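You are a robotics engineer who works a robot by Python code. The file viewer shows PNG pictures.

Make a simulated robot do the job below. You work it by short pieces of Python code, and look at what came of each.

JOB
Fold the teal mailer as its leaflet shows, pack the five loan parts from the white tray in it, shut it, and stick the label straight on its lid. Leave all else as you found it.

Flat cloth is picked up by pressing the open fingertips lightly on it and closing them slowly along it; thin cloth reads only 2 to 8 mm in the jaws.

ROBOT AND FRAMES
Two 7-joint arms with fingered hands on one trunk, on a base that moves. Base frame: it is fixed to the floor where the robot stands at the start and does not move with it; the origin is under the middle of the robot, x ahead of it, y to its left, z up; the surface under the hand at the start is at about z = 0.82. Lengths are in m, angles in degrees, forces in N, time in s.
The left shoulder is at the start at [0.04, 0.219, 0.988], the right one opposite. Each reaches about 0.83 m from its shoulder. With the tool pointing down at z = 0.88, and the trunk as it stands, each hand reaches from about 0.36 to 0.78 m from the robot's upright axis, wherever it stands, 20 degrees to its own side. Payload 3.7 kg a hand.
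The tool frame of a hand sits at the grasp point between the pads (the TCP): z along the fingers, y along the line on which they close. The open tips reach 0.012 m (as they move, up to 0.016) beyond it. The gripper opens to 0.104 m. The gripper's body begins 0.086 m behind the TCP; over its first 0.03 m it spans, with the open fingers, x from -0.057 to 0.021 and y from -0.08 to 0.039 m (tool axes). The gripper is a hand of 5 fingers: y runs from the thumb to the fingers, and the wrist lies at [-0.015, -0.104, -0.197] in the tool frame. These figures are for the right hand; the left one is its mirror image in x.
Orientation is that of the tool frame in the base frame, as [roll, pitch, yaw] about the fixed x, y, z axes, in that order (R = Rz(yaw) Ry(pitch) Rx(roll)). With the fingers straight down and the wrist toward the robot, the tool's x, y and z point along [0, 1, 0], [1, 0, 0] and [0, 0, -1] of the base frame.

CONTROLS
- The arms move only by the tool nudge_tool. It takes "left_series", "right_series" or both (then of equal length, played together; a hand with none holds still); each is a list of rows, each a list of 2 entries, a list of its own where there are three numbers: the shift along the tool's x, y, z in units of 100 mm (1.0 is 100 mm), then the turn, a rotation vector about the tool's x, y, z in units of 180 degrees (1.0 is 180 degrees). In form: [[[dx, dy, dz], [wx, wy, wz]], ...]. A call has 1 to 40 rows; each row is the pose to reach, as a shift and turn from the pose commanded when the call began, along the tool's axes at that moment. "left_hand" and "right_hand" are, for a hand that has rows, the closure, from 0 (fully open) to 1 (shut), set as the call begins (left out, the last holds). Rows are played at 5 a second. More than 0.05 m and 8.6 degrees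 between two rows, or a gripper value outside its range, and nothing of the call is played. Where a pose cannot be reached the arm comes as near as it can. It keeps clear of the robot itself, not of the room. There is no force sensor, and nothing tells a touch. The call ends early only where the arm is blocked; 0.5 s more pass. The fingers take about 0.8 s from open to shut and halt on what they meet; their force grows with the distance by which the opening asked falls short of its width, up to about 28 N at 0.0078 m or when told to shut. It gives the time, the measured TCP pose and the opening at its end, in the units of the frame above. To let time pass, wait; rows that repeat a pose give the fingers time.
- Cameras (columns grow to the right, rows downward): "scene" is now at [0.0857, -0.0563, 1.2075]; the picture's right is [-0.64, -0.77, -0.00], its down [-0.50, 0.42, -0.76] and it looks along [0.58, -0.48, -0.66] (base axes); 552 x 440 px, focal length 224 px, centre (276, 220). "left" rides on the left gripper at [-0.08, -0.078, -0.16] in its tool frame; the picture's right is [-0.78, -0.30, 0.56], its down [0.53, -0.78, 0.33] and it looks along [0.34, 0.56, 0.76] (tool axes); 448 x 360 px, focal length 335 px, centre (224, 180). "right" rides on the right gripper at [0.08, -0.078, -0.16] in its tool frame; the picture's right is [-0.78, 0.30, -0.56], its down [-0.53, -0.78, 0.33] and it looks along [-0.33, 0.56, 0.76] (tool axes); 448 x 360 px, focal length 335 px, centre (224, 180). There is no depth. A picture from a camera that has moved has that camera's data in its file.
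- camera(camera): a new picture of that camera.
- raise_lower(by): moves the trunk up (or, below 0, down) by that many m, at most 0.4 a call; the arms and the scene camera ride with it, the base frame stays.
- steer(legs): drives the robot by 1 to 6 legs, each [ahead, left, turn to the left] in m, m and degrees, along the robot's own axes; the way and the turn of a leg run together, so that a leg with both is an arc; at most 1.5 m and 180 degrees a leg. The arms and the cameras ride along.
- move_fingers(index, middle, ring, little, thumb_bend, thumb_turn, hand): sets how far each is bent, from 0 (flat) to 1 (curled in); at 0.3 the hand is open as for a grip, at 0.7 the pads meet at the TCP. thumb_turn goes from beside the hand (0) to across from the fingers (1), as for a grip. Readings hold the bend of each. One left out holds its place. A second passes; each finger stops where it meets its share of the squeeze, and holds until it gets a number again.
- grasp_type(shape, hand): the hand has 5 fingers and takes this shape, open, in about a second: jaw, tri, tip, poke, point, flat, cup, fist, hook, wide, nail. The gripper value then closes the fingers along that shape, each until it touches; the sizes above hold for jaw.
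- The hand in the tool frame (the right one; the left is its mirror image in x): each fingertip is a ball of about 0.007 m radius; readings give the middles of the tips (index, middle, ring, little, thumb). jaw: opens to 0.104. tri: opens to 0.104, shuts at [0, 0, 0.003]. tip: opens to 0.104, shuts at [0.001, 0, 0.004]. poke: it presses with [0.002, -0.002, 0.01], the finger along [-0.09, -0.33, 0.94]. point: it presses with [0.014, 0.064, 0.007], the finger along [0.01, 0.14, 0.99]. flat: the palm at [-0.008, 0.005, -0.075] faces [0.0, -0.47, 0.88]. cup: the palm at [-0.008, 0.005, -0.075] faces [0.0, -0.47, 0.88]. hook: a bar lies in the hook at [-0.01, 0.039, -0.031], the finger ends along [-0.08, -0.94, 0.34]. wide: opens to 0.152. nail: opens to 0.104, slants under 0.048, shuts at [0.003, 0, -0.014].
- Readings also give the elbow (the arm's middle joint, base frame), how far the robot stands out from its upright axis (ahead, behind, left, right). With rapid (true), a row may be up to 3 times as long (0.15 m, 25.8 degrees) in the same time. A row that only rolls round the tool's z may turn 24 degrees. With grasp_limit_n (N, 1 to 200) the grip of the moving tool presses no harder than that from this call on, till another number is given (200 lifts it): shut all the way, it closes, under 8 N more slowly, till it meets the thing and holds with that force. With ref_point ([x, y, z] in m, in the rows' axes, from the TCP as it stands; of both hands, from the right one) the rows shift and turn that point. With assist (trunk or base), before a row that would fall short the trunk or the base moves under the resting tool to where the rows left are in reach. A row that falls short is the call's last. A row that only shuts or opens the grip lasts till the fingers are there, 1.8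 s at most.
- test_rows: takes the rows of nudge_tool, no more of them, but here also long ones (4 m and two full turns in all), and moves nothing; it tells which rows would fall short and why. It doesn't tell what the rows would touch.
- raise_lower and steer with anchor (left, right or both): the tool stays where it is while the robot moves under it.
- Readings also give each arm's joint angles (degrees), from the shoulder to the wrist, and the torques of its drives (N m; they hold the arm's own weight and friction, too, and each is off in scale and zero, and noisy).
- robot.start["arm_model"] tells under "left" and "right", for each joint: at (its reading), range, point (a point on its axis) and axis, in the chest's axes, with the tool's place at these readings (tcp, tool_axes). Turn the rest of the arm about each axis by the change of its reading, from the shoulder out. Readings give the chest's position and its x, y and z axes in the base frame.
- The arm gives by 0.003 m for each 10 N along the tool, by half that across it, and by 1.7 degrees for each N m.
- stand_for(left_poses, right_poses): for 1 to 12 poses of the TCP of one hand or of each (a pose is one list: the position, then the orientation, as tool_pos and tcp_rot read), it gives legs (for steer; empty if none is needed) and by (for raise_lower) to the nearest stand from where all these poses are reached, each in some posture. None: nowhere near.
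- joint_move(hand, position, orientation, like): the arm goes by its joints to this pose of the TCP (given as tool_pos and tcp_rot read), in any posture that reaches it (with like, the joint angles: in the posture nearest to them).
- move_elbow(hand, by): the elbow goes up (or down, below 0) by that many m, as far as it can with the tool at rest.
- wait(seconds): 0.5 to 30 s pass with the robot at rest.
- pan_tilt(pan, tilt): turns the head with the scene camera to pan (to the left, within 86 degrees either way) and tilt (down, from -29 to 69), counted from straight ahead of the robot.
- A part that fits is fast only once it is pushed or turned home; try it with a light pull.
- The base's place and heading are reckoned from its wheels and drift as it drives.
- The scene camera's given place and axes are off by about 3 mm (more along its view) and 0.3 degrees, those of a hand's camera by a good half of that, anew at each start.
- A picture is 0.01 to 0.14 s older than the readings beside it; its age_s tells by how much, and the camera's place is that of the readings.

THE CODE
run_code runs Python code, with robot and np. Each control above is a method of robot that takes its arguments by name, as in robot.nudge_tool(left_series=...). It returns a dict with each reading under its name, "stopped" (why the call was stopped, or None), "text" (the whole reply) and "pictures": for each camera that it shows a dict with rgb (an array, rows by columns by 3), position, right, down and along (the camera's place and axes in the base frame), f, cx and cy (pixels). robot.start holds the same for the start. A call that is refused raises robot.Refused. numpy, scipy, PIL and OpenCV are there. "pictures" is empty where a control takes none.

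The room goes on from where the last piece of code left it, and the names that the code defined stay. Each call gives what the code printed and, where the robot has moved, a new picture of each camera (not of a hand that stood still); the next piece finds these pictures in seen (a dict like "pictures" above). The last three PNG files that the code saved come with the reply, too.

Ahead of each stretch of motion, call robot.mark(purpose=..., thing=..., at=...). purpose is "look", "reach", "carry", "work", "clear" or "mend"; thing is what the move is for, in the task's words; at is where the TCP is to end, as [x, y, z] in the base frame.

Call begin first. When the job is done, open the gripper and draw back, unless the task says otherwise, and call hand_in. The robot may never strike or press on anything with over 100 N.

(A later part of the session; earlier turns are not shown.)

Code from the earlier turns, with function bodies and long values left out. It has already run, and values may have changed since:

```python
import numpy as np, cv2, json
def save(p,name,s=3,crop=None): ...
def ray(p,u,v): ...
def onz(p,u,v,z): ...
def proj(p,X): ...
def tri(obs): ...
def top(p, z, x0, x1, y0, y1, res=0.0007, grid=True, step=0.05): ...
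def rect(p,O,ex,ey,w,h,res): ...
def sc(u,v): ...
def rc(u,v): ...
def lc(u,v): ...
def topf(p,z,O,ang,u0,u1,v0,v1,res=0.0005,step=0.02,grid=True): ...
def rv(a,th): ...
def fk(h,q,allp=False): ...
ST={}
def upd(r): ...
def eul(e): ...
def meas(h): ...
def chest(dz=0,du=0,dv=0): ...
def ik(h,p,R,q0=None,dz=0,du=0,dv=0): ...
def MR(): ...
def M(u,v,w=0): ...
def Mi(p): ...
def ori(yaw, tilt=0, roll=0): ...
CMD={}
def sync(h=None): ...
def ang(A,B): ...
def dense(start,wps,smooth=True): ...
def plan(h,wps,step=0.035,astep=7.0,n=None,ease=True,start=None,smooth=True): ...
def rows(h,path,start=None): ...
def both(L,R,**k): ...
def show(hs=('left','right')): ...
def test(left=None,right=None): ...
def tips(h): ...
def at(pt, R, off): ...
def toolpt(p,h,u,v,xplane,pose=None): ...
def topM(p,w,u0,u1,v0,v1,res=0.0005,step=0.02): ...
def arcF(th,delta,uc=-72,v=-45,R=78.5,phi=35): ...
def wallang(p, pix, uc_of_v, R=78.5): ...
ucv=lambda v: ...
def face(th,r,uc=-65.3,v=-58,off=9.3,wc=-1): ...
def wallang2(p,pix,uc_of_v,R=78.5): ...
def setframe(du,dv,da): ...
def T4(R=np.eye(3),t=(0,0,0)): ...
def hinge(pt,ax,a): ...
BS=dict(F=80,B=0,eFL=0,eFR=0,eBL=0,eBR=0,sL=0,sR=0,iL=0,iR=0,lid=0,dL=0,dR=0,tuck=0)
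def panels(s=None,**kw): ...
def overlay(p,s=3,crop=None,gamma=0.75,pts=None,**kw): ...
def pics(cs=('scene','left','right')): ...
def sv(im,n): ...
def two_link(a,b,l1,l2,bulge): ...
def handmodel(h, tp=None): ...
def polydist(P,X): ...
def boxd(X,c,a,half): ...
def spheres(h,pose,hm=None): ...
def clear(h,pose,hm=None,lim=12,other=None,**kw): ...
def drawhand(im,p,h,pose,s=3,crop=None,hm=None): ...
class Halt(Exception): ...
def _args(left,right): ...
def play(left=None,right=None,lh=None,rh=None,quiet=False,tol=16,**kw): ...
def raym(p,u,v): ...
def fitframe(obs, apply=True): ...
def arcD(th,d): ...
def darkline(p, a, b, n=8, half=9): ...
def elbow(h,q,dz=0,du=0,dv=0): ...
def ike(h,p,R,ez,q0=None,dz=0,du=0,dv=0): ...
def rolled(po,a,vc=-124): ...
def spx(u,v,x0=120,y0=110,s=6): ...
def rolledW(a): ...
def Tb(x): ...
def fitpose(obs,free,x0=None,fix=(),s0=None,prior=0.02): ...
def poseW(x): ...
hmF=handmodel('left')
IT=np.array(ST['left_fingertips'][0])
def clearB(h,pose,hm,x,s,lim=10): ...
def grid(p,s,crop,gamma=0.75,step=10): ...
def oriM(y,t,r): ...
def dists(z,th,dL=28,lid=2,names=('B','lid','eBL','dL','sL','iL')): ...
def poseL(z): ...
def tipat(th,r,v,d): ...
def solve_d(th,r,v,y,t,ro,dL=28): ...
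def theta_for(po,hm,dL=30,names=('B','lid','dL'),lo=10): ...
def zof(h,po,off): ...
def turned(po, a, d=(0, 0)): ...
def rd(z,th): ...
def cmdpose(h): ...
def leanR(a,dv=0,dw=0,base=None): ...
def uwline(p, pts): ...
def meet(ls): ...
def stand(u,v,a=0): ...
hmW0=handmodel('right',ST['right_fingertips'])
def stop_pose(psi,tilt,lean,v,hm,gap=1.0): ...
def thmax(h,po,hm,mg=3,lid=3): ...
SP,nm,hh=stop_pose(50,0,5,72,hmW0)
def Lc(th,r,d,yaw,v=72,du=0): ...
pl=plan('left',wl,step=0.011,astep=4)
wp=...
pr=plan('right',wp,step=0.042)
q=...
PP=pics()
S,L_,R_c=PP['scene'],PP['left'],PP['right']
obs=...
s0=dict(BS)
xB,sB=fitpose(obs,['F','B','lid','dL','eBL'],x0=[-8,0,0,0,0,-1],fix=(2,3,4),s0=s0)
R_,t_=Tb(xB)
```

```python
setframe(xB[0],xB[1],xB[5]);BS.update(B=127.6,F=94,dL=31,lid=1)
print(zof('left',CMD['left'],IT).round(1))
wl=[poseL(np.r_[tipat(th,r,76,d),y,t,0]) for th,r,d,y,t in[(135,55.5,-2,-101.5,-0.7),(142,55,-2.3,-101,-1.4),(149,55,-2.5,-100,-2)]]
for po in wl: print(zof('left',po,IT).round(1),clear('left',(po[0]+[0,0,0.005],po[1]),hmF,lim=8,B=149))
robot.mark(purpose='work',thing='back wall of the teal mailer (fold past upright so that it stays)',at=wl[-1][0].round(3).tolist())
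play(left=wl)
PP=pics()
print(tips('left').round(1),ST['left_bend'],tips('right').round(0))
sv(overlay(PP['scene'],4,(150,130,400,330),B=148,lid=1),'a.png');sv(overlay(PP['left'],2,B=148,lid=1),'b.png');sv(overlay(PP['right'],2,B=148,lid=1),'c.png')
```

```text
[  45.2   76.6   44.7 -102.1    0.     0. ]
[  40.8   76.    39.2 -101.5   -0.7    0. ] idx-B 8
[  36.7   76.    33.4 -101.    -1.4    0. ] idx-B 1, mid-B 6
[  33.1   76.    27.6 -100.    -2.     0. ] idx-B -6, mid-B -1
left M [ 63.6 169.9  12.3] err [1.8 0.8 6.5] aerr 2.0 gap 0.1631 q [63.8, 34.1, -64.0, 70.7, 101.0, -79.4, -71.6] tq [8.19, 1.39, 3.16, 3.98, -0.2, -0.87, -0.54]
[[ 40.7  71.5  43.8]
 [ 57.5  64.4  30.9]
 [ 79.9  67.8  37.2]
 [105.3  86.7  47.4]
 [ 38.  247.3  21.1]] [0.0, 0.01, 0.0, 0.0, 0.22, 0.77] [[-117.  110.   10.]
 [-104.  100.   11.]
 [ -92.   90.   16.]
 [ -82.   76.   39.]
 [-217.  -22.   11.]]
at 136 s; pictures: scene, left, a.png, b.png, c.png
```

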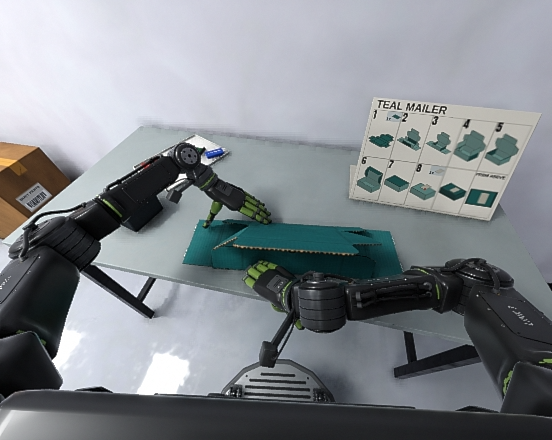

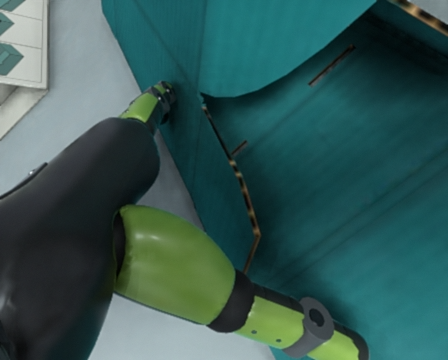

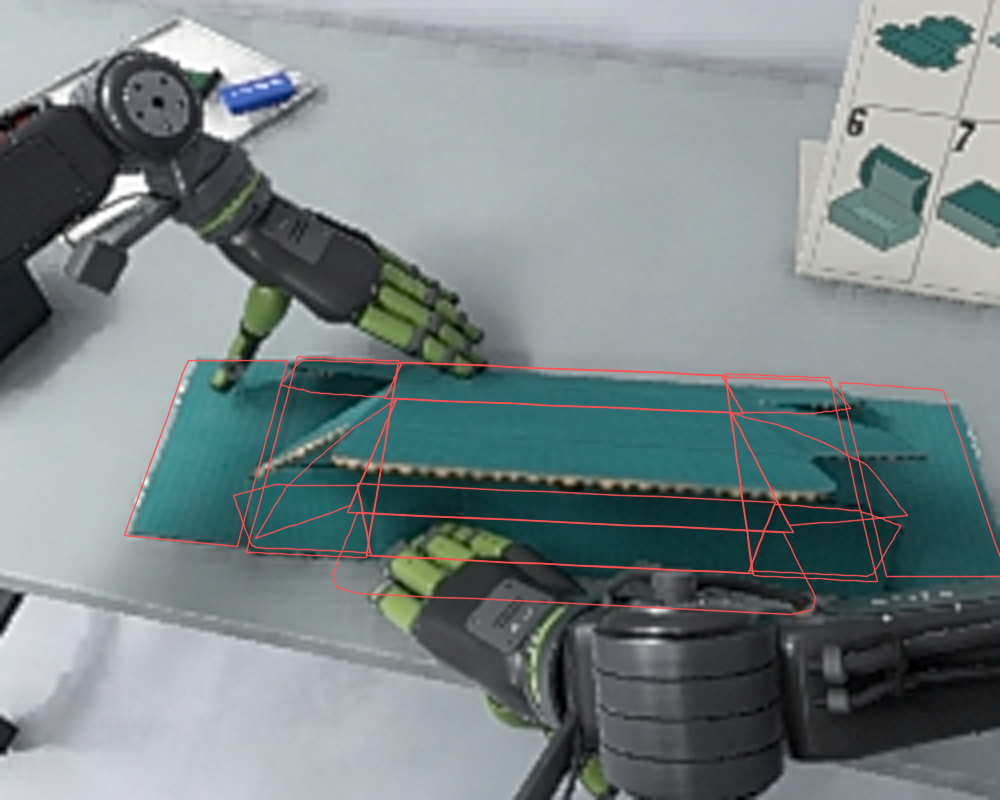

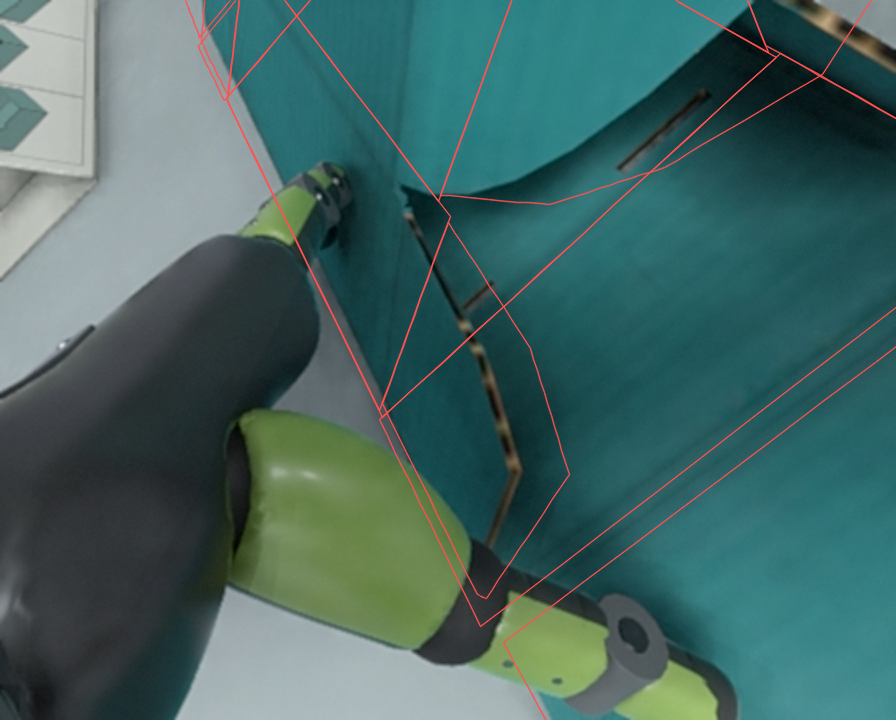

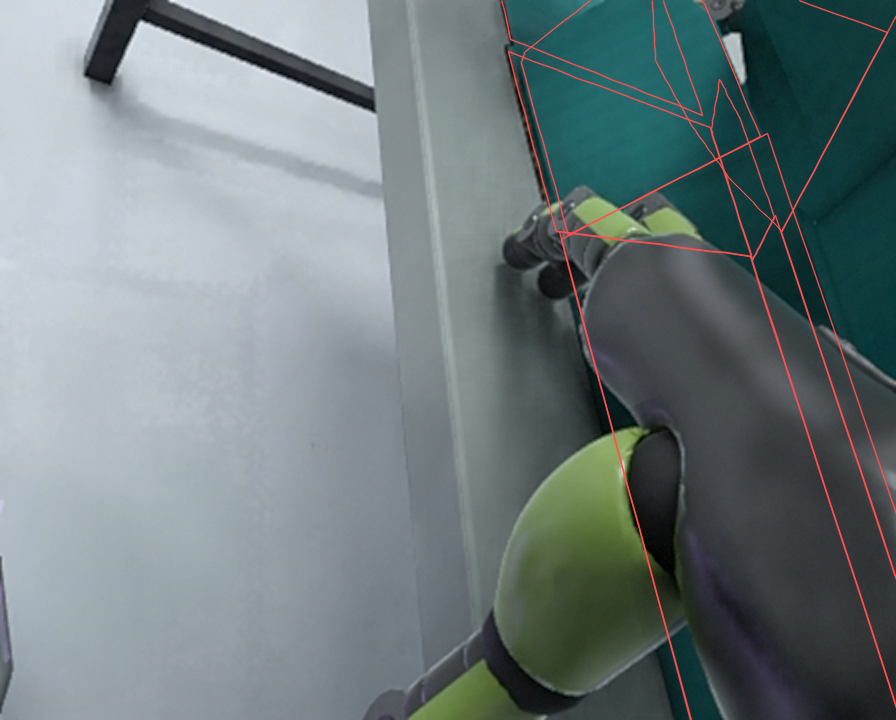

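```python
S,L_,R_c=PP['scene'],PP['left'],PP['right']
obs=[(S,150+188/4,130+360/4,'iL',1),(S,150+125/4,130+535/4,'iL',2),(S,150+960/4,130+406/4,'iR',1),(S,150+252/4,130+476/4,'dL',2),(S,150+930/4,130+457/4,'dR',2),(S,150+590/4,130+481/4,'tuck',(3,4)),
(L_,258.5,234,'eBL',3),(L_,201,103,'B',1),(L_,155,124,'B',(0,3)),(L_,211,240,'B',(0,3)),(R_c,253,23,'sL',2),(R_c,352,0,'F',(1,2)),(R_c,382,68,'F',(1,2))]
s0=dict(BS);s0.update(B=138,F=100)
xB,sB=fitpose(obs,['F','B','lid','dL','eBL'],x0=[0,0,0,0,0,0],fix=(2,3,4),s0=s0)
sv(grid(L_,3,(100,40,400,320),gamma=0.5,step=20),'a.png')
```

```text
pose [-6.4 -2.3  0.   0.   0.  -1.4] {'F': 89.6, 'B': 136.2, 'lid': 1.2, 'dL': 32.7, 'eBL': -0.6} rms 1.5 [ 1. -0. -0. -0. -2. -0. -1.  0. -1.  0.  0.  0.  1. -0. -1. -1.  0. -0.
  3.  4. -4.]
at 136 s; pictures: a.png
```

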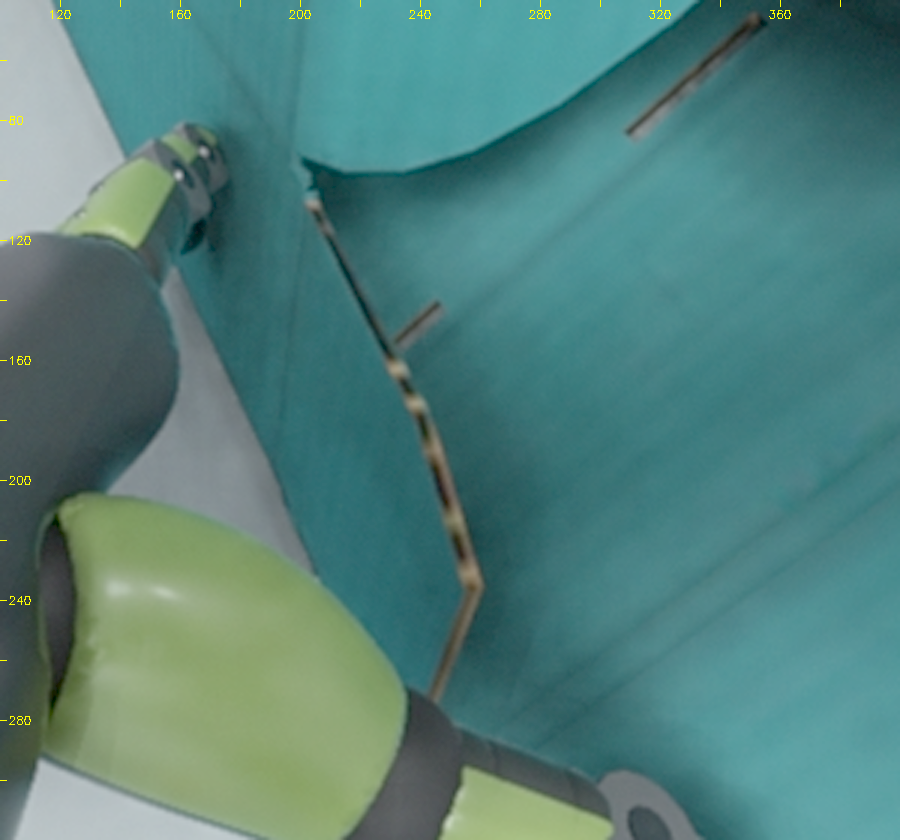

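```python
setframe(xB[0],xB[1],xB[5]);BS.update(B=136,F=92,dL=31,lid=1)
z=zof('left',CMD['left'],IT);print(z.round(1),rd(z,136))
upd(robot.wait(seconds=1.5))
wl=[poseL(np.r_[tipat(th,r,v,d),y,t,0]) for th,r,v,d,y,t in[(134,54,79,-2,-99,-1),(120,55,79,1,-101,0),(105,56,79,4,-102,0),(90,57,80,8,-102,0),(76,58,84,12,-100,0)]]
pl=plan('left',wl,step=0.014,astep=4)
for po in pl:
    th=theta_for(po,hmF,names=('B','lid'));print(zof('left',po,IT).round(0),th)
robot.mark(purpose='clear',thing='back wall of the teal mailer',at=pl[-1][0].round(3).tolist())
play(left=pl)
PP=pics()
print(tips('left').round(1),tips('right').round(0))
sv(overlay(PP['scene'],4,(150,90,400,320),B=82,lid=0),'a.png');sv(overlay(PP['left'],2,B=82,lid=0),'b.png');sv(overlay(PP['right'],2,B=82,lid=0),'c.png')
```

```text
[ 37.6  79.3  27.6 -98.6  -2.   -0. ] (50, -12)
[ 42.  79.  38. -99.  -1.  -0.] 145.0
[  50.   79.   46. -100.   -0.   -0.] 134.0
[  59.   79.   52. -101.    0.    0.] 121.0
[  71.   79.   56. -102.    0.    0.] 109.0
[  83.   79.   58. -102.    0.    0.] 96.0
[  96.   81.   58. -101.    0.    0.] 83.0
[ 107.   84.   55. -100.    0.    0.] 75.0
left M [137.4 178.   30.2] err [1.7 1.6 0.5] aerr 0.5 gap 0.1568 q [73.0, 19.0, -63.1, 37.9, 100.7, -87.9, -88.3] tq [15.99, 1.78, 5.16, 4.21, 0.73, 0.13, -0.11]
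[[108.2  86.4  55.1]
 [129.4  72.7  49.4]
 [151.8  75.7  55.8]
 [177.4  94.2  65.9]
 [113.2 255.8  38.4]] [[-112.  108.   10.]
 [ -98.   98.   10.]
 [ -86.   88.   16.]
 [ -77.   72.   36.]
 [-209.  -26.   12.]]
at 139 s; pictures: scene, left, a.png, b.png, c.png
```

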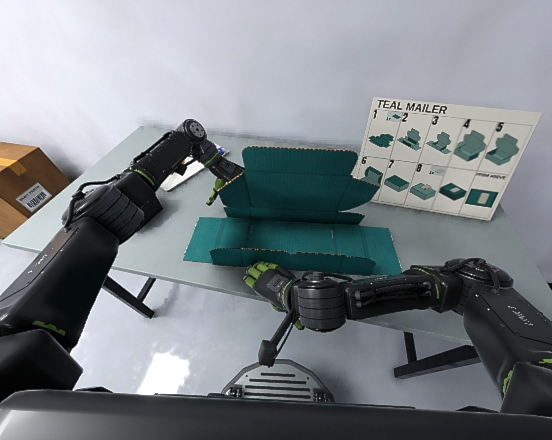

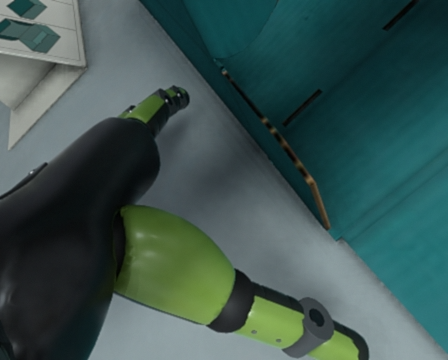

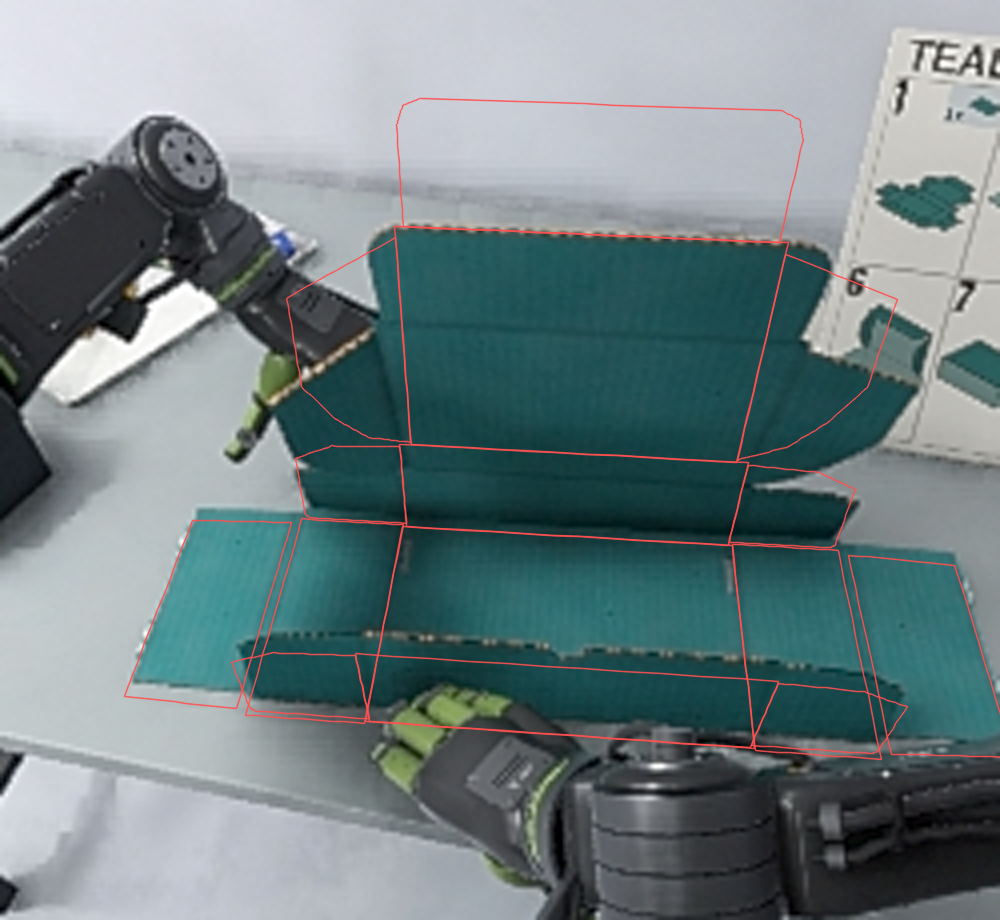

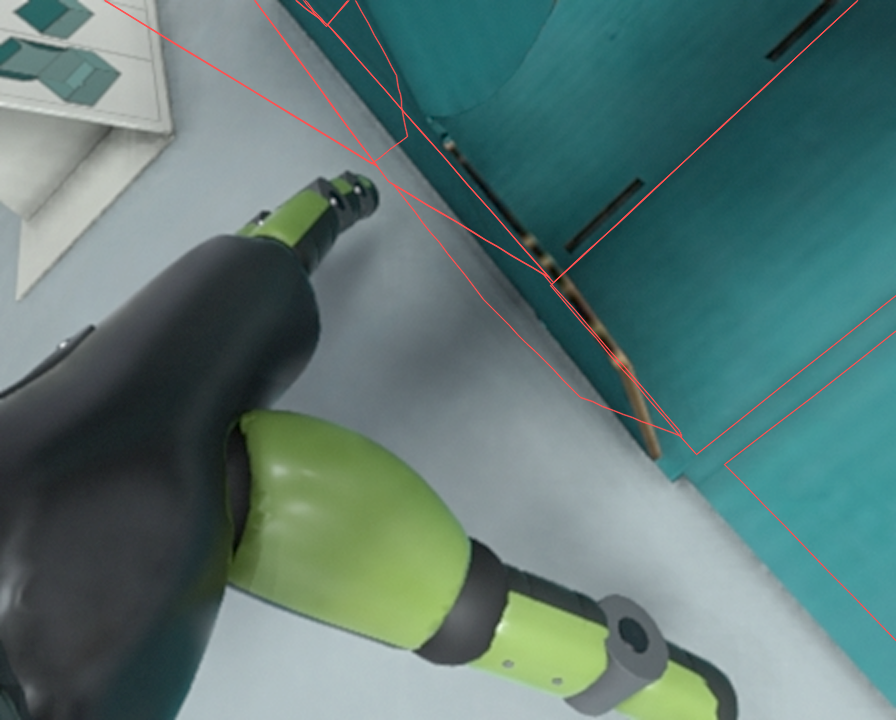

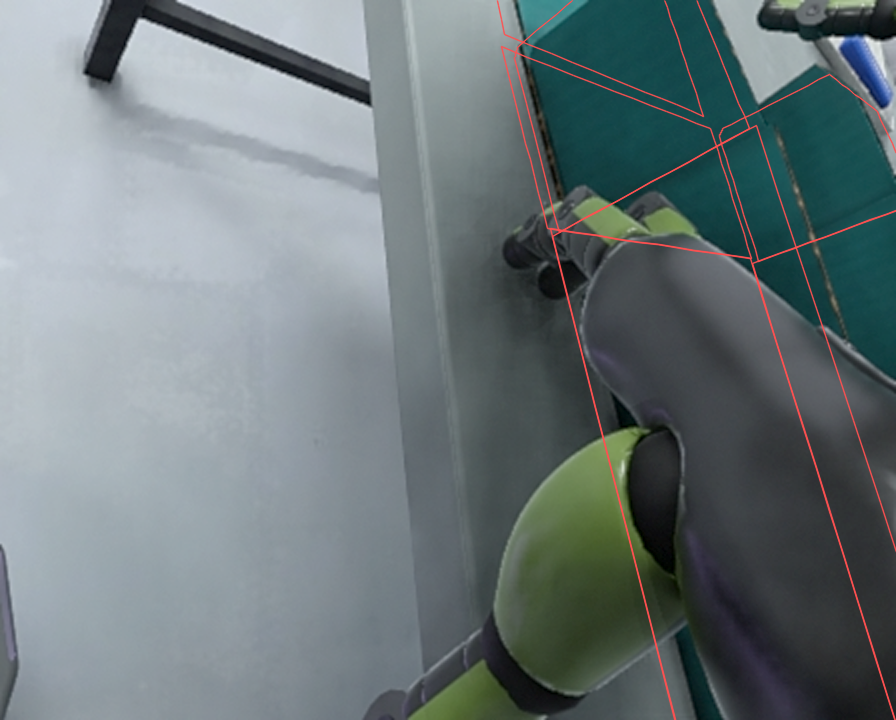

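```python
sv(grid(PP['scene'],5,(170,135,410,290),gamma=0.6),'a.png');sv(grid(PP['left'],3,(150,0,448,300),gamma=0.55,step=20),'b.png');sv(grid(PP['right'],4,(230,0,448,220),gamma=0.5,step=20),'c.png')
```

```text
at 139 s; pictures: a.png, b.png, c.png
```

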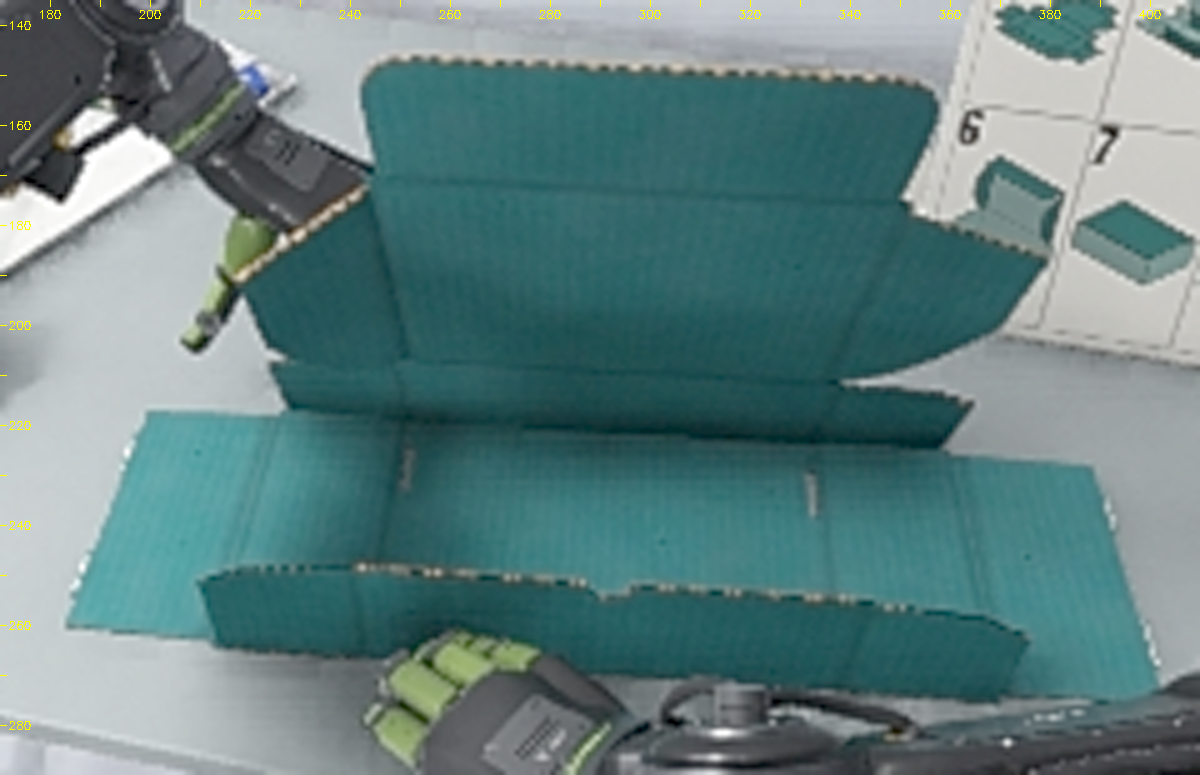

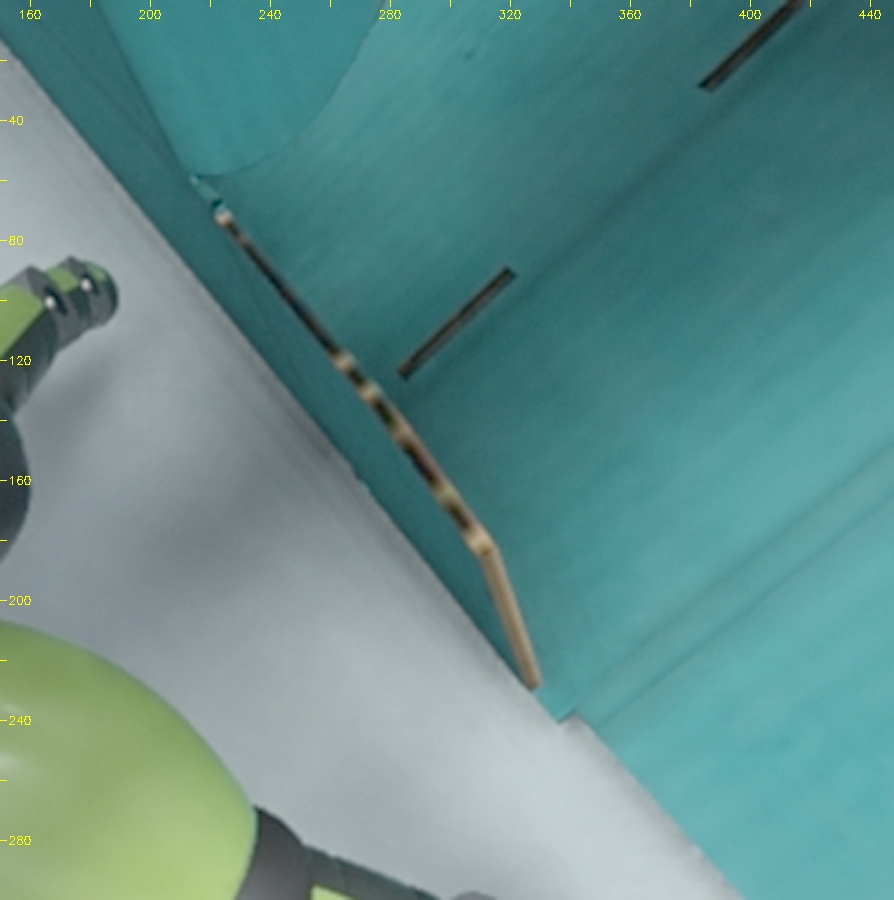

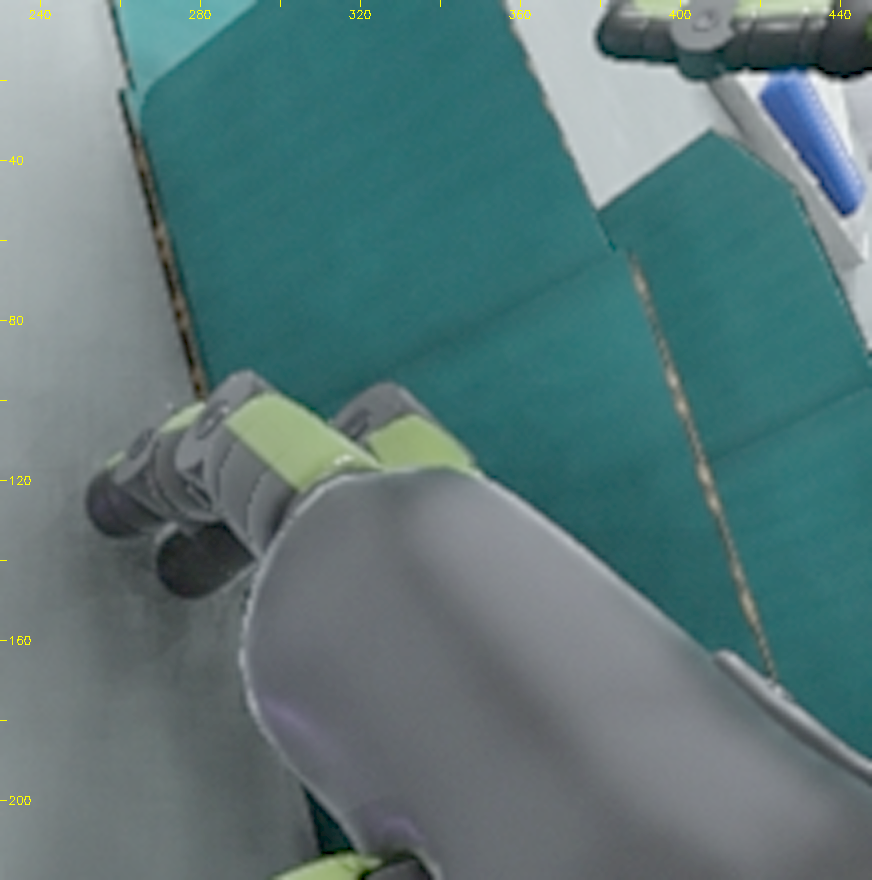

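```python
S,L_,R_c=PP['scene'],PP['left'],PP['right']
obs=[(S,199.6,217.2,'iL',1),(S,183.4,260.4,'iL',2),(S,388.4,228.2,'iR',1),(S,217.4,190.6,'dL',2),(S,379.4,186.2,'dR',2),(S,244,170,'lid',1),(S,352,175.2,'lid',2),(S,364.6,215.4,'eBR',3),(S,224,207.4,'eBL',3),(S,209.6,251,'eFL',3),(S,376,262.4,'eFR',3),(S,241.2,248.2,'F',1),(S,346,256,'F',2),(S,212.4,264.4,'sL',2),
(L_,313.5,184,'eBL',3),(L_,329,229,'eBL',4),(L_,223.5,69.5,'B',1),(L_,336,240.5,'sL',1),(L_,271,160,'B',0),(R_c,407.5,32.5,'eBL',3),(R_c,260,22.5,'sL',2),(R_c,387.5,62.5,'F',1),(R_c,423,170,'F',(1,2))]
s0=dict(BS);s0.update(B=104,F=95)
xB,sB=fitpose(obs,['F','B','lid','dL','dR','eBL','eFL'],x0=[5,0,0,0,0,0],fix=(2,3,4),s0=s0)
```

```text
pose [11.1  2.1  0.   0.   0.   0.1] {'F': 93.6, 'B': 103.8, 'lid': 0.5, 'dL': 34.5, 'dR': 3.9, 'eBL': -0.6, 'eFL': 0.8} rms 2.1 [-1.  0. -2. -0. -2. -0. -2.  1. -1.  0. -2. -1. -2. -1. -1.  0. -2.  0.
 -1. -0. -1. -1. -2.  0. -3. -1. -1.  1.  1.  1.  1.  2. -1. -2. -1.  2.
 -6. -9.  1.  0. -1.  2. -1.  1. -1.]
at 139 s; pictures: none, as the robot has not moved
```

```python
setframe(xB[0],xB[1],xB[5]);BS.update(B=103.8,F=93.5,dL=32,dR=2,lid=0.5,eBL=0,eFL=0)
robot.mark(purpose='reach',thing='left dust flap and corner flaps of the teal mailer (one finger out)',at=meas('left')[0].round(3).tolist())
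r=upd(robot.move_fingers(middle=1.0,ring=1.0,little=1.0,hand='left'))
print(ST['left_bend'],ST['left_fingertips'])
hmI=handmodel('left')
print(zof('left',CMD['left'],IT).round(1),zof('left',cmdpose('left'),IT).round(1),zof('right',CMD['right'],[0,0,0]).round(1),tips('left').round(0))
PP=pics();sv(overlay(PP['scene'],4,(150,90,400,320)),'a.png')
```

```text
[0.0, 0.69, 0.71, 0.71, 0.1, 0.76] [[-0.0122, 0.0954, -0.0246], [0.0098, 0.0093, 0.0026], [0.0283, 0.0063, -0.0021], [0.0475, 0.006, -0.0157], [-0.0378, -0.0722, -0.0087]]
[  96.3   81.7   54.8 -100.1    0.     0. ] [  97.6   82.8   56.6 -100.     0.     0.1] [-168.9   36.6   -3.8   52.3    0.    -5. ] [[ 97.  83.  56.]
 [134. 164.  28.]
 [153. 163.  33.]
 [172. 160.  47.]
 [102. 252.  39.]]
at 141 s; pictures: scene, a.png
```

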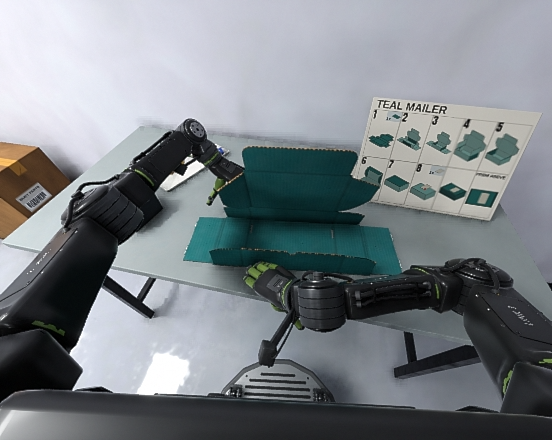

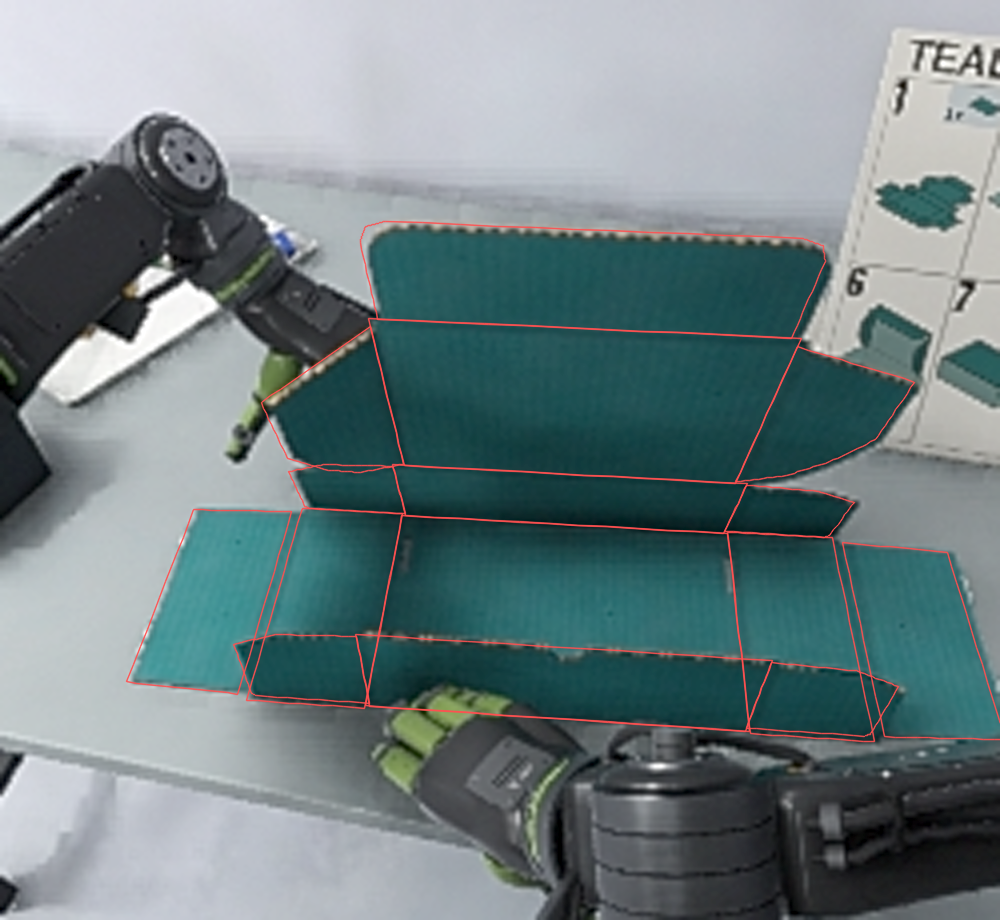

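```python
FLAT=panels(dict.fromkeys(BS,0))
def onpanel(n,a,b,off=0,**kw):
    # point with flat-blank coordinates (a,b) on panel n, off mm toward the inner (upper) face
    P=panels(**kw)[n];F_=FLAT[n];A=np.c_[F_[:,:2],np.ones(len(F_))];C=np.linalg.lstsq(A,P,rcond=None)[0]
    nn=np.cross(C[0],C[1]);return np.array([a,b,1])@C+off*nn
def flapst(F): return dict(B=103.8-21.5*F,lid=0.5-11.4*F,dL=32-11.4*F)
for F in(0,0.5,1,1.5,1.9): print(F,flapst(F),onpanel('dL',235,160,8,**flapst(F)).round(0))
p0=onpanel('dL',235,160,8,**flapst(0))
Z=[(105,150,62,-95,0,0),(92,215,85,-85,0,0),(30,222,125,-62,0,0),(-12,185,140,-40,0,0),(p0[0]-14,p0[1]+3,p0[2]-1,-32,0,0)]
plA=plan('left',[poseL(np.array(z,float)) for z in Z],step=0.036)
wp=[(M(-160,34,55),ori(45,0,-3)),(M(-128,20,100),ori(26,2)),(M(-88,-4,100),ori(7,4)),(M(-80,-10,58),ori(0,4))]
prA=plan('right',wp,step=0.03)
n=max(len(plA),len(prA));plA=plan('left',[poseL(np.array(z,float)) for z in Z],n=n);prA=plan('right',wp,n=n)
hmW6=handmodel('right',[[0.006,0.036,0.004],[-0.011,0.036,0.004],[-0.028,0.036,0],[-0.043,0.035,-0.016],[0,-0.037,0.003]])
ql=qr=None
for a,b in zip(plA,prA):
    ql,e1,_=ik('left',*a,ql);qr,e2,_=ik('right',*b,qr)
    print(zof('left',a,IT)[:4].round(0),round(e1),round(e2),qr[3].round(0),'|',clear('left',a,hmI,lim=10,other=spheres('right',b,hmW6)),'|',clear('right',b,hmW6,lim=8))
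test(left=plA,right=prA)
for F in(0,0.5,1,1.5,1.9):
    po=poseL(np.r_[onpanel('dL',235,160,8,**flapst(F)),-32,0,0]);ql,e1,_=ik('left',*po,ql);print(F,round(e1),ql.round(0),clear('left',po,hmI,lim=30,other=spheres('right',prA[-1],hmW6),**flapst(F)))
```

```text
0 {'B': 103.8, 'lid': 0.5, 'dL': 32.0} [ 14. 149. 142.]
0.5 {'B': 93.05, 'lid': -5.2, 'dL': 26.3} [ 52. 152. 156.]
1 {'B': 82.3, 'lid': -10.9, 'dL': 20.6} [ 93. 154. 158.]
1.5 {'B': 71.55, 'lid': -16.6, 'dL': 14.899999999999999} [133. 156. 149.]
1.9 {'B': 62.949999999999996, 'lid': -21.16, 'dL': 10.34} [162. 158. 133.]
[100. 107.  56. -98.] 0 0 137.0 |  | idx-table 6, mid-table 7, th-table 6
[103. 132.  59. -96.] 0 0 139.0 |  | 
[106. 159.  64. -94.] 0 0 139.0 |  | 
[103. 192.  72. -90.] 0 0 140.0 |  | 
[ 94. 214.  83. -86.] 0 0 140.0 |  | 
[ 81. 216.  95. -80.] 0 0 140.0 |  | 
[ 62. 218. 108. -73.] 0 0 140.0 |  | 
[ 41. 220. 120. -66.] 0 0 139.0 |  | 
[ 25. 222. 127. -60.] 0 0 138.0 |  | 
[  7. 216. 133. -53.] 0 0 137.0 |  | 
[ -7. 204. 137. -47.] 0 0 136.0 |  | 
[-13. 189. 140. -42.] 0 0 135.0 |  | 
[ -8. 173. 141. -37.] 0 0 134.0 | idx-dL 10 | 
[ -0. 152. 141. -32.] 0 0 132.0 | idx-dL 9 | 
every row is in reach
left fingertips at the last pose, as now bent (base frame): [[0.416, -0.31, 0.962], [0.351, -0.25, 0.935], [0.356, -0.232, 0.94], [0.365, -0.214, 0.953], [0.256, -0.254, 0.946]]
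right fingertips at the last pose, as now bent (base frame): [[0.428, -0.466, 0.899], [0.431, -0.483, 0.897], [0.433, -0.5, 0.901], [0.424, -0.517, 0.918], [0.265, -0.484, 0.887]]
0 0 [ 61.  66. -58. 132.  67. -69.  30.] idx-dL -1, palm-dL 23, mid-dL 26
0.5 0 [ 64.  61. -57. 124.  70. -71.  25.] idx-dL 0
1 0 [ 66.  57. -58. 115.  71. -71.  20.] idx-dL 0
1.5 0 [ 67.  52. -59. 105.  70. -70.  14.] idx-dL 0
1.9 0 [ 67.  48. -60.  98.  70. -67.  10.] idx-dL 0
at 141 s; pictures: scene
```

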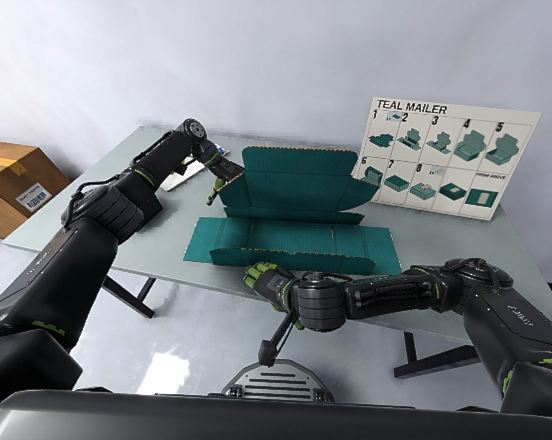

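```python
wp=[(M(-175,48,45),ori(47,0,-4)),(M(-168,50,84),ori(38,0,-2)),(M(-125,20,92),ori(18,2)),(M(-88,-4,82),ori(5,4)),(M(-80,-10,58),ori(0,4))]
prA=plan('right',wp,n=n)
qr=None
for a,b in zip(plA,prA):
    qr,e2,_=ik('right',*b,qr)
    print(zof('right',b,[0,0,0])[:4].round(0),round(e2),qr.round(0),elbow('right',qr).round(2),'|',clear('right',b,hmW0,lim=10,other=spheres('left',a,hmI)))
test(left=plA,right=prA)
```

```text
[-173.   42.   14.   50.] 0 [ 54.  24. -87. 137.  25. -88.  54.] [ 0.29 -0.79  0.97] | lit-F 4
[-175.   46.   32.   49.] 0 [ 55.  22. -85. 138.  27. -92.  56.] [ 0.3  -0.77  0.97] | lit-F 6
[-175.   48.   50.   46.] 0 [ 57.  20. -82. 139.  29. -97.  59.] [ 0.3  -0.76  0.97] | lit-F 9
[-172.   50.   72.   42.] 0 [  58.   17.  -78.  140.   33. -102.   63.] [ 0.31 -0.75  0.98] | 
[-167.   50.   84.   38.] 0 [  59.   15.  -76.  140.   34. -106.   66.] [ 0.31 -0.74  0.98] | 
[-161.   47.   88.   33.] 0 [  59.   15.  -75.  139.   33. -109.   69.] [ 0.31 -0.73  0.98] | 
[-151.   40.   90.   28.] 0 [  58.   16.  -74.  139.   32. -111.   72.] [ 0.31 -0.74  0.98] | 
[-140.   31.   91.   24.] 0 [  58.   17.  -73.  139.   31. -112.   74.] [ 0.31 -0.74  0.98] | 
[-129.   22.   92.   19.] 0 [  58.   18.  -72.  138.   30. -113.   76.] [ 0.31 -0.75  0.98] | 
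[-117.   15.   91.   15.] 0 [  58.   19.  -72.  138.   29. -114.   78.] [ 0.31 -0.75  0.98] | 
[-104.    6.   89.   11.] 0 [  59.   20.  -73.  136.   28. -114.   80.] [ 0.31 -0.76  0.99] | 
[-92.  -1.  85.   7.] 0 [  59.   21.  -74.  135.   27. -114.   83.] [ 0.31 -0.77  0.99] | 
[-85.  -6.  77.   3.] 0 [  59.   22.  -76.  134.   26. -114.   86.] [ 0.31 -0.77  0.99] | 
[-80. -10.  58.  -0.] 0 [  58.   22.  -78.  132.   22. -113.   88.] [ 0.3  -0.77  0.98] | 
every row is in reach
left fingertips at the last pose, as now bent (base frame): [[0.416, -0.31, 0.962], [0.351, -0.25, 0.935], [0.356, -0.232, 0.94], [0.365, -0.214, 0.953], [0.256, -0.254, 0.946]]
right fingertips at the last pose, as now bent (base frame): [[0.428, -0.466, 0.899], [0.431, -0.483, 0.897], [0.433, -0.5, 0.901], [0.424, -0.517, 0.918], [0.265, -0.484, 0.887]]
at 141 s; pictures: scene
```

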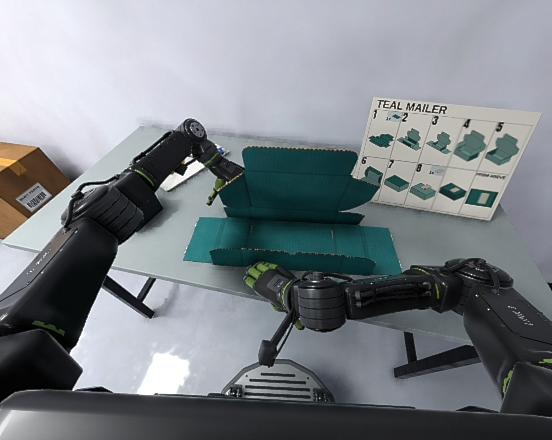

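```python
robot.mark(purpose='reach',thing='front wall of the teal mailer (hold) and left dust flap',at=prA[-1][0].round(3).tolist())
play(left=plA,right=prA)
print(ST['right_elbow'],ST['left_bend'],ST['left_fingertips'])
play(right=[CMD['right']],rh=1.0)
play(right=[(M(-81,-10,54),ori(0,4)),(M(-82,-10,51),ori(0,4))])
PP=pics();print(tips('right').round(1),tips('left').round(1))
hmI=handmodel('left');hmP=handmodel('right')
sv(overlay(PP['scene'],4,(150,90,400,320)),'a.png');sv(overlay(PP['left'],2),'b.png');sv(overlay(PP['right'],2),'c.png')
```

```text
left M [-73.8 213.8 116.4] err [1.6 1.1 0. ] aerr 0.2 gap 0.1566 q [61.7, 69.4, -59.1, 134.7, 67.9, -67.0, 30.3] tq [6.78, 4.11, 6.77, 1.54, -0.39, 0.68, -0.13]
right M [-79.2  -8.6  57. ] err [ 0.8  1.4 -1. ] aerr 0.3 gap 0.1522 q [74.1, 23.2, -91.9, 131.4, 33.8, -105.7, 102.9] tq [12.53, -0.5, 5.93, 1.3, -0.8, -0.23, 0.05]
[0.3352, -0.7763, 1.0567] [0.0, 1.0, 1.0, 1.0, 0.18, 0.78] [[-0.0122, 0.0954, -0.0246], [0.0099, -0.0069, -0.0568], [0.0251, -0.0103, -0.0633], [0.0419, -0.0104, -0.066], [-0.0381, -0.0731, -0.0097]]
right M [-79.8  -9.7  57.3] err [ 0.2  0.3 -0.7] aerr 0.4 gap 0.0006 q [74.0, 23.2, -92.1, 131.3, 33.7, -105.6, 102.8] tq [12.29, -0.16, 5.86, 1.17, -0.86, -0.25, 0.12]
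right M [-79.5  -9.1  56.3] err [2.5 0.9 5.3] aerr 0.5 gap 0.0001 q [73.7, 23.2, -92.4, 131.4, 32.8, -105.6, 103.1] tq [8.38, -0.75, 2.64, 0.76, 0.37, 0.11, 0.01]
[[-72.3  -4.2  53. ]
 [-73.6 -19.2  53.7]
 [-76.8 -36.3  57.6]
 [-77.7 -51.1  69.9]
 [-84.   -7.7  53.5]] [[ 2.000e-01  1.531e+02  1.414e+02]
 [-7.490e+01  2.261e+02  1.733e+02]
 [-6.970e+01  2.408e+02  1.798e+02]
 [-6.090e+01  2.551e+02  1.825e+02]
 [-1.563e+02  2.206e+02  1.259e+02]]
at 152 s; pictures: scene, right, left, a.png, b.png, c.png
```

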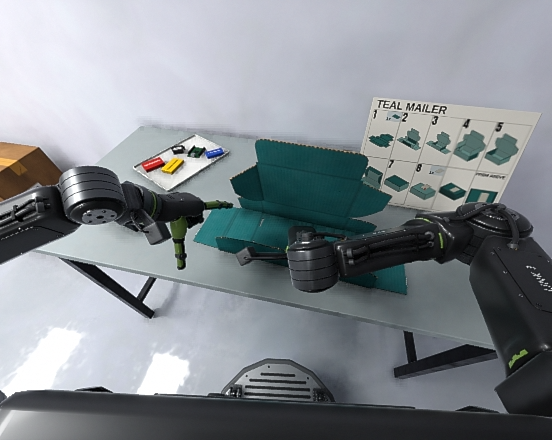

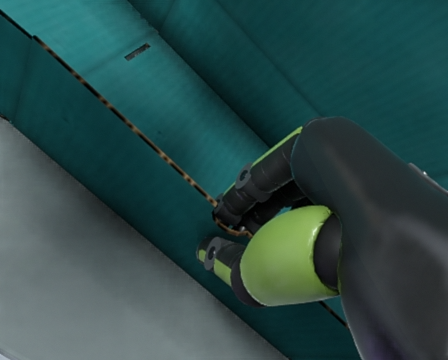

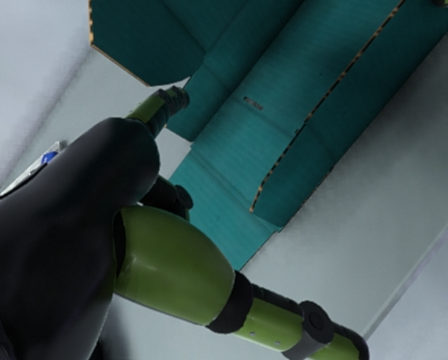

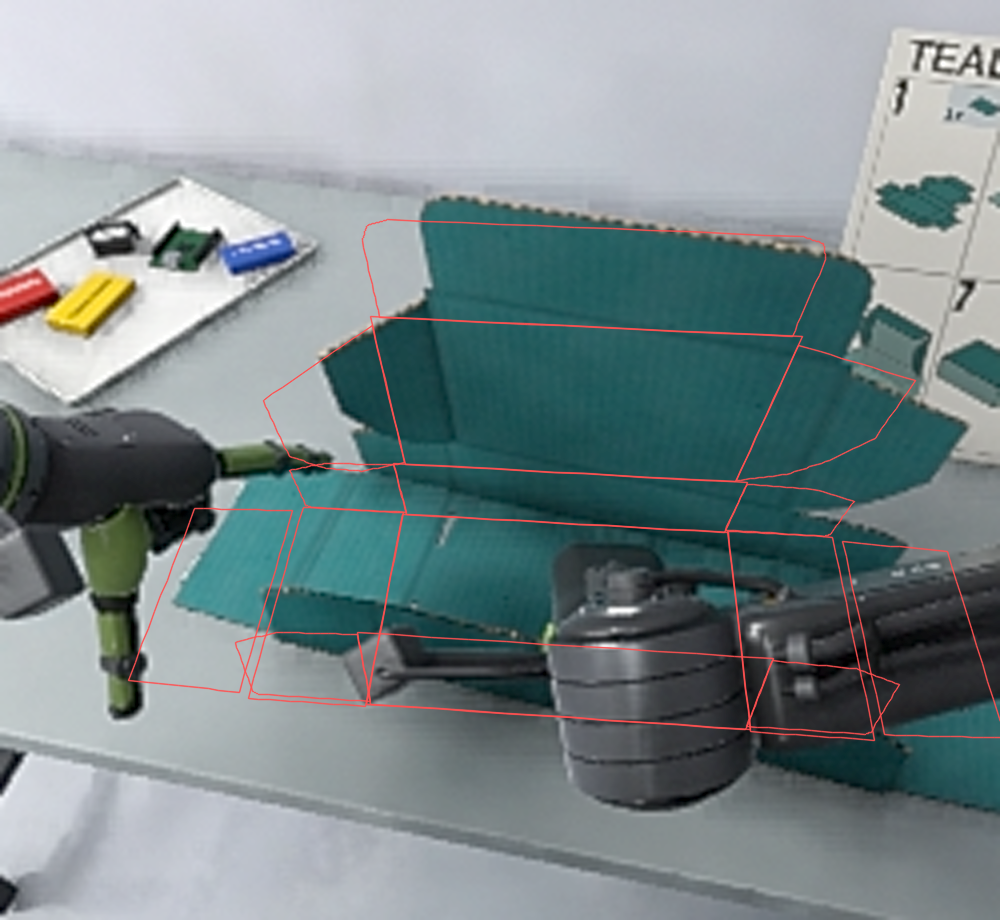

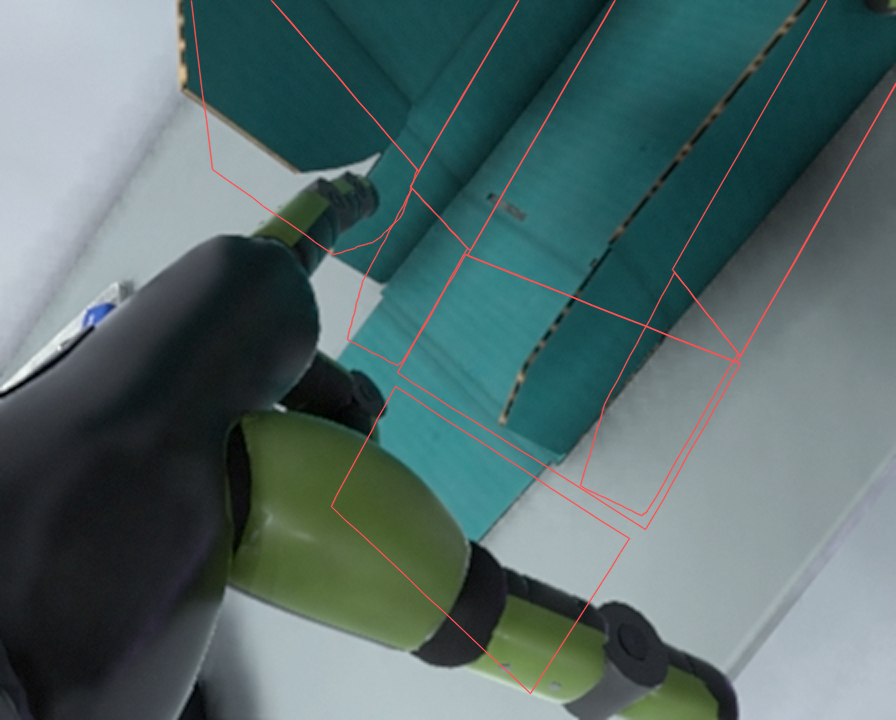

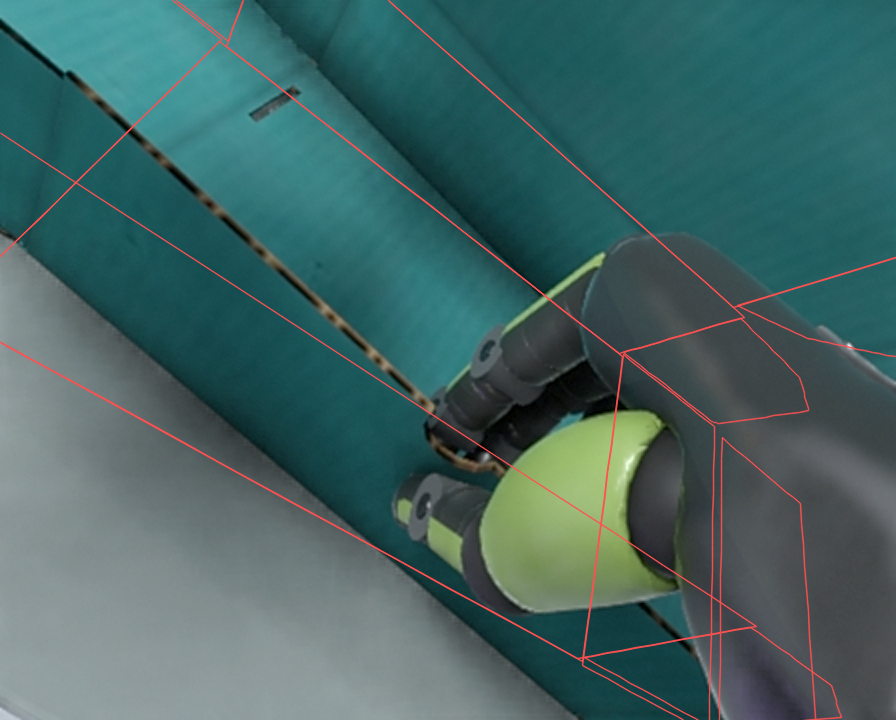

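```python
robot.mark(purpose='mend',thing='teal mailer (turn it square again)',at=M(-82,-10,51).round(3).tolist())
pr=[(M(-81,-10,57),ori(0,4)),(M(-81,-10,59),ori(3,4)),(M(-81,-10,59),ori(8,4)),(M(-81,-10,59),ori(13,4)),(M(-81,-10,59),ori(14,4)),(M(-81.5,-10,55),ori(13,4)),(M(-82,-10,51),ori(13,4))]
play(right=pr)
PP=pics();print(tips('right').round(1),ST['right_elbow'])
sv(overlay(PP['scene'],4,(150,90,400,320)),'a.png');sv(overlay(PP['left'],2),'b.png');sv(overlay(PP['right'],2),'c.png')
```

```text
right M [-79.8  -9.4  56.3] err [2.2 0.6 5.3] aerr 0.5 gap 0.0001 q [75.8, 28.8, -93.9, 133.8, 32.1, -93.7, 92.6] tq [7.9, -0.6, 2.48, 0.28, 0.31, 0.62, -0.04]
[[-73.9  -3.   53. ]
 [-73.3 -20.1  53.5]
 [-72.  -35.5  57.5]
 [-68.8 -50.   69.9]
 [-84.7 -10.   53.9]] [0.3253, -0.8073, 1.0662]
at 153 s; pictures: scene, right, a.png, b.png, c.png
```

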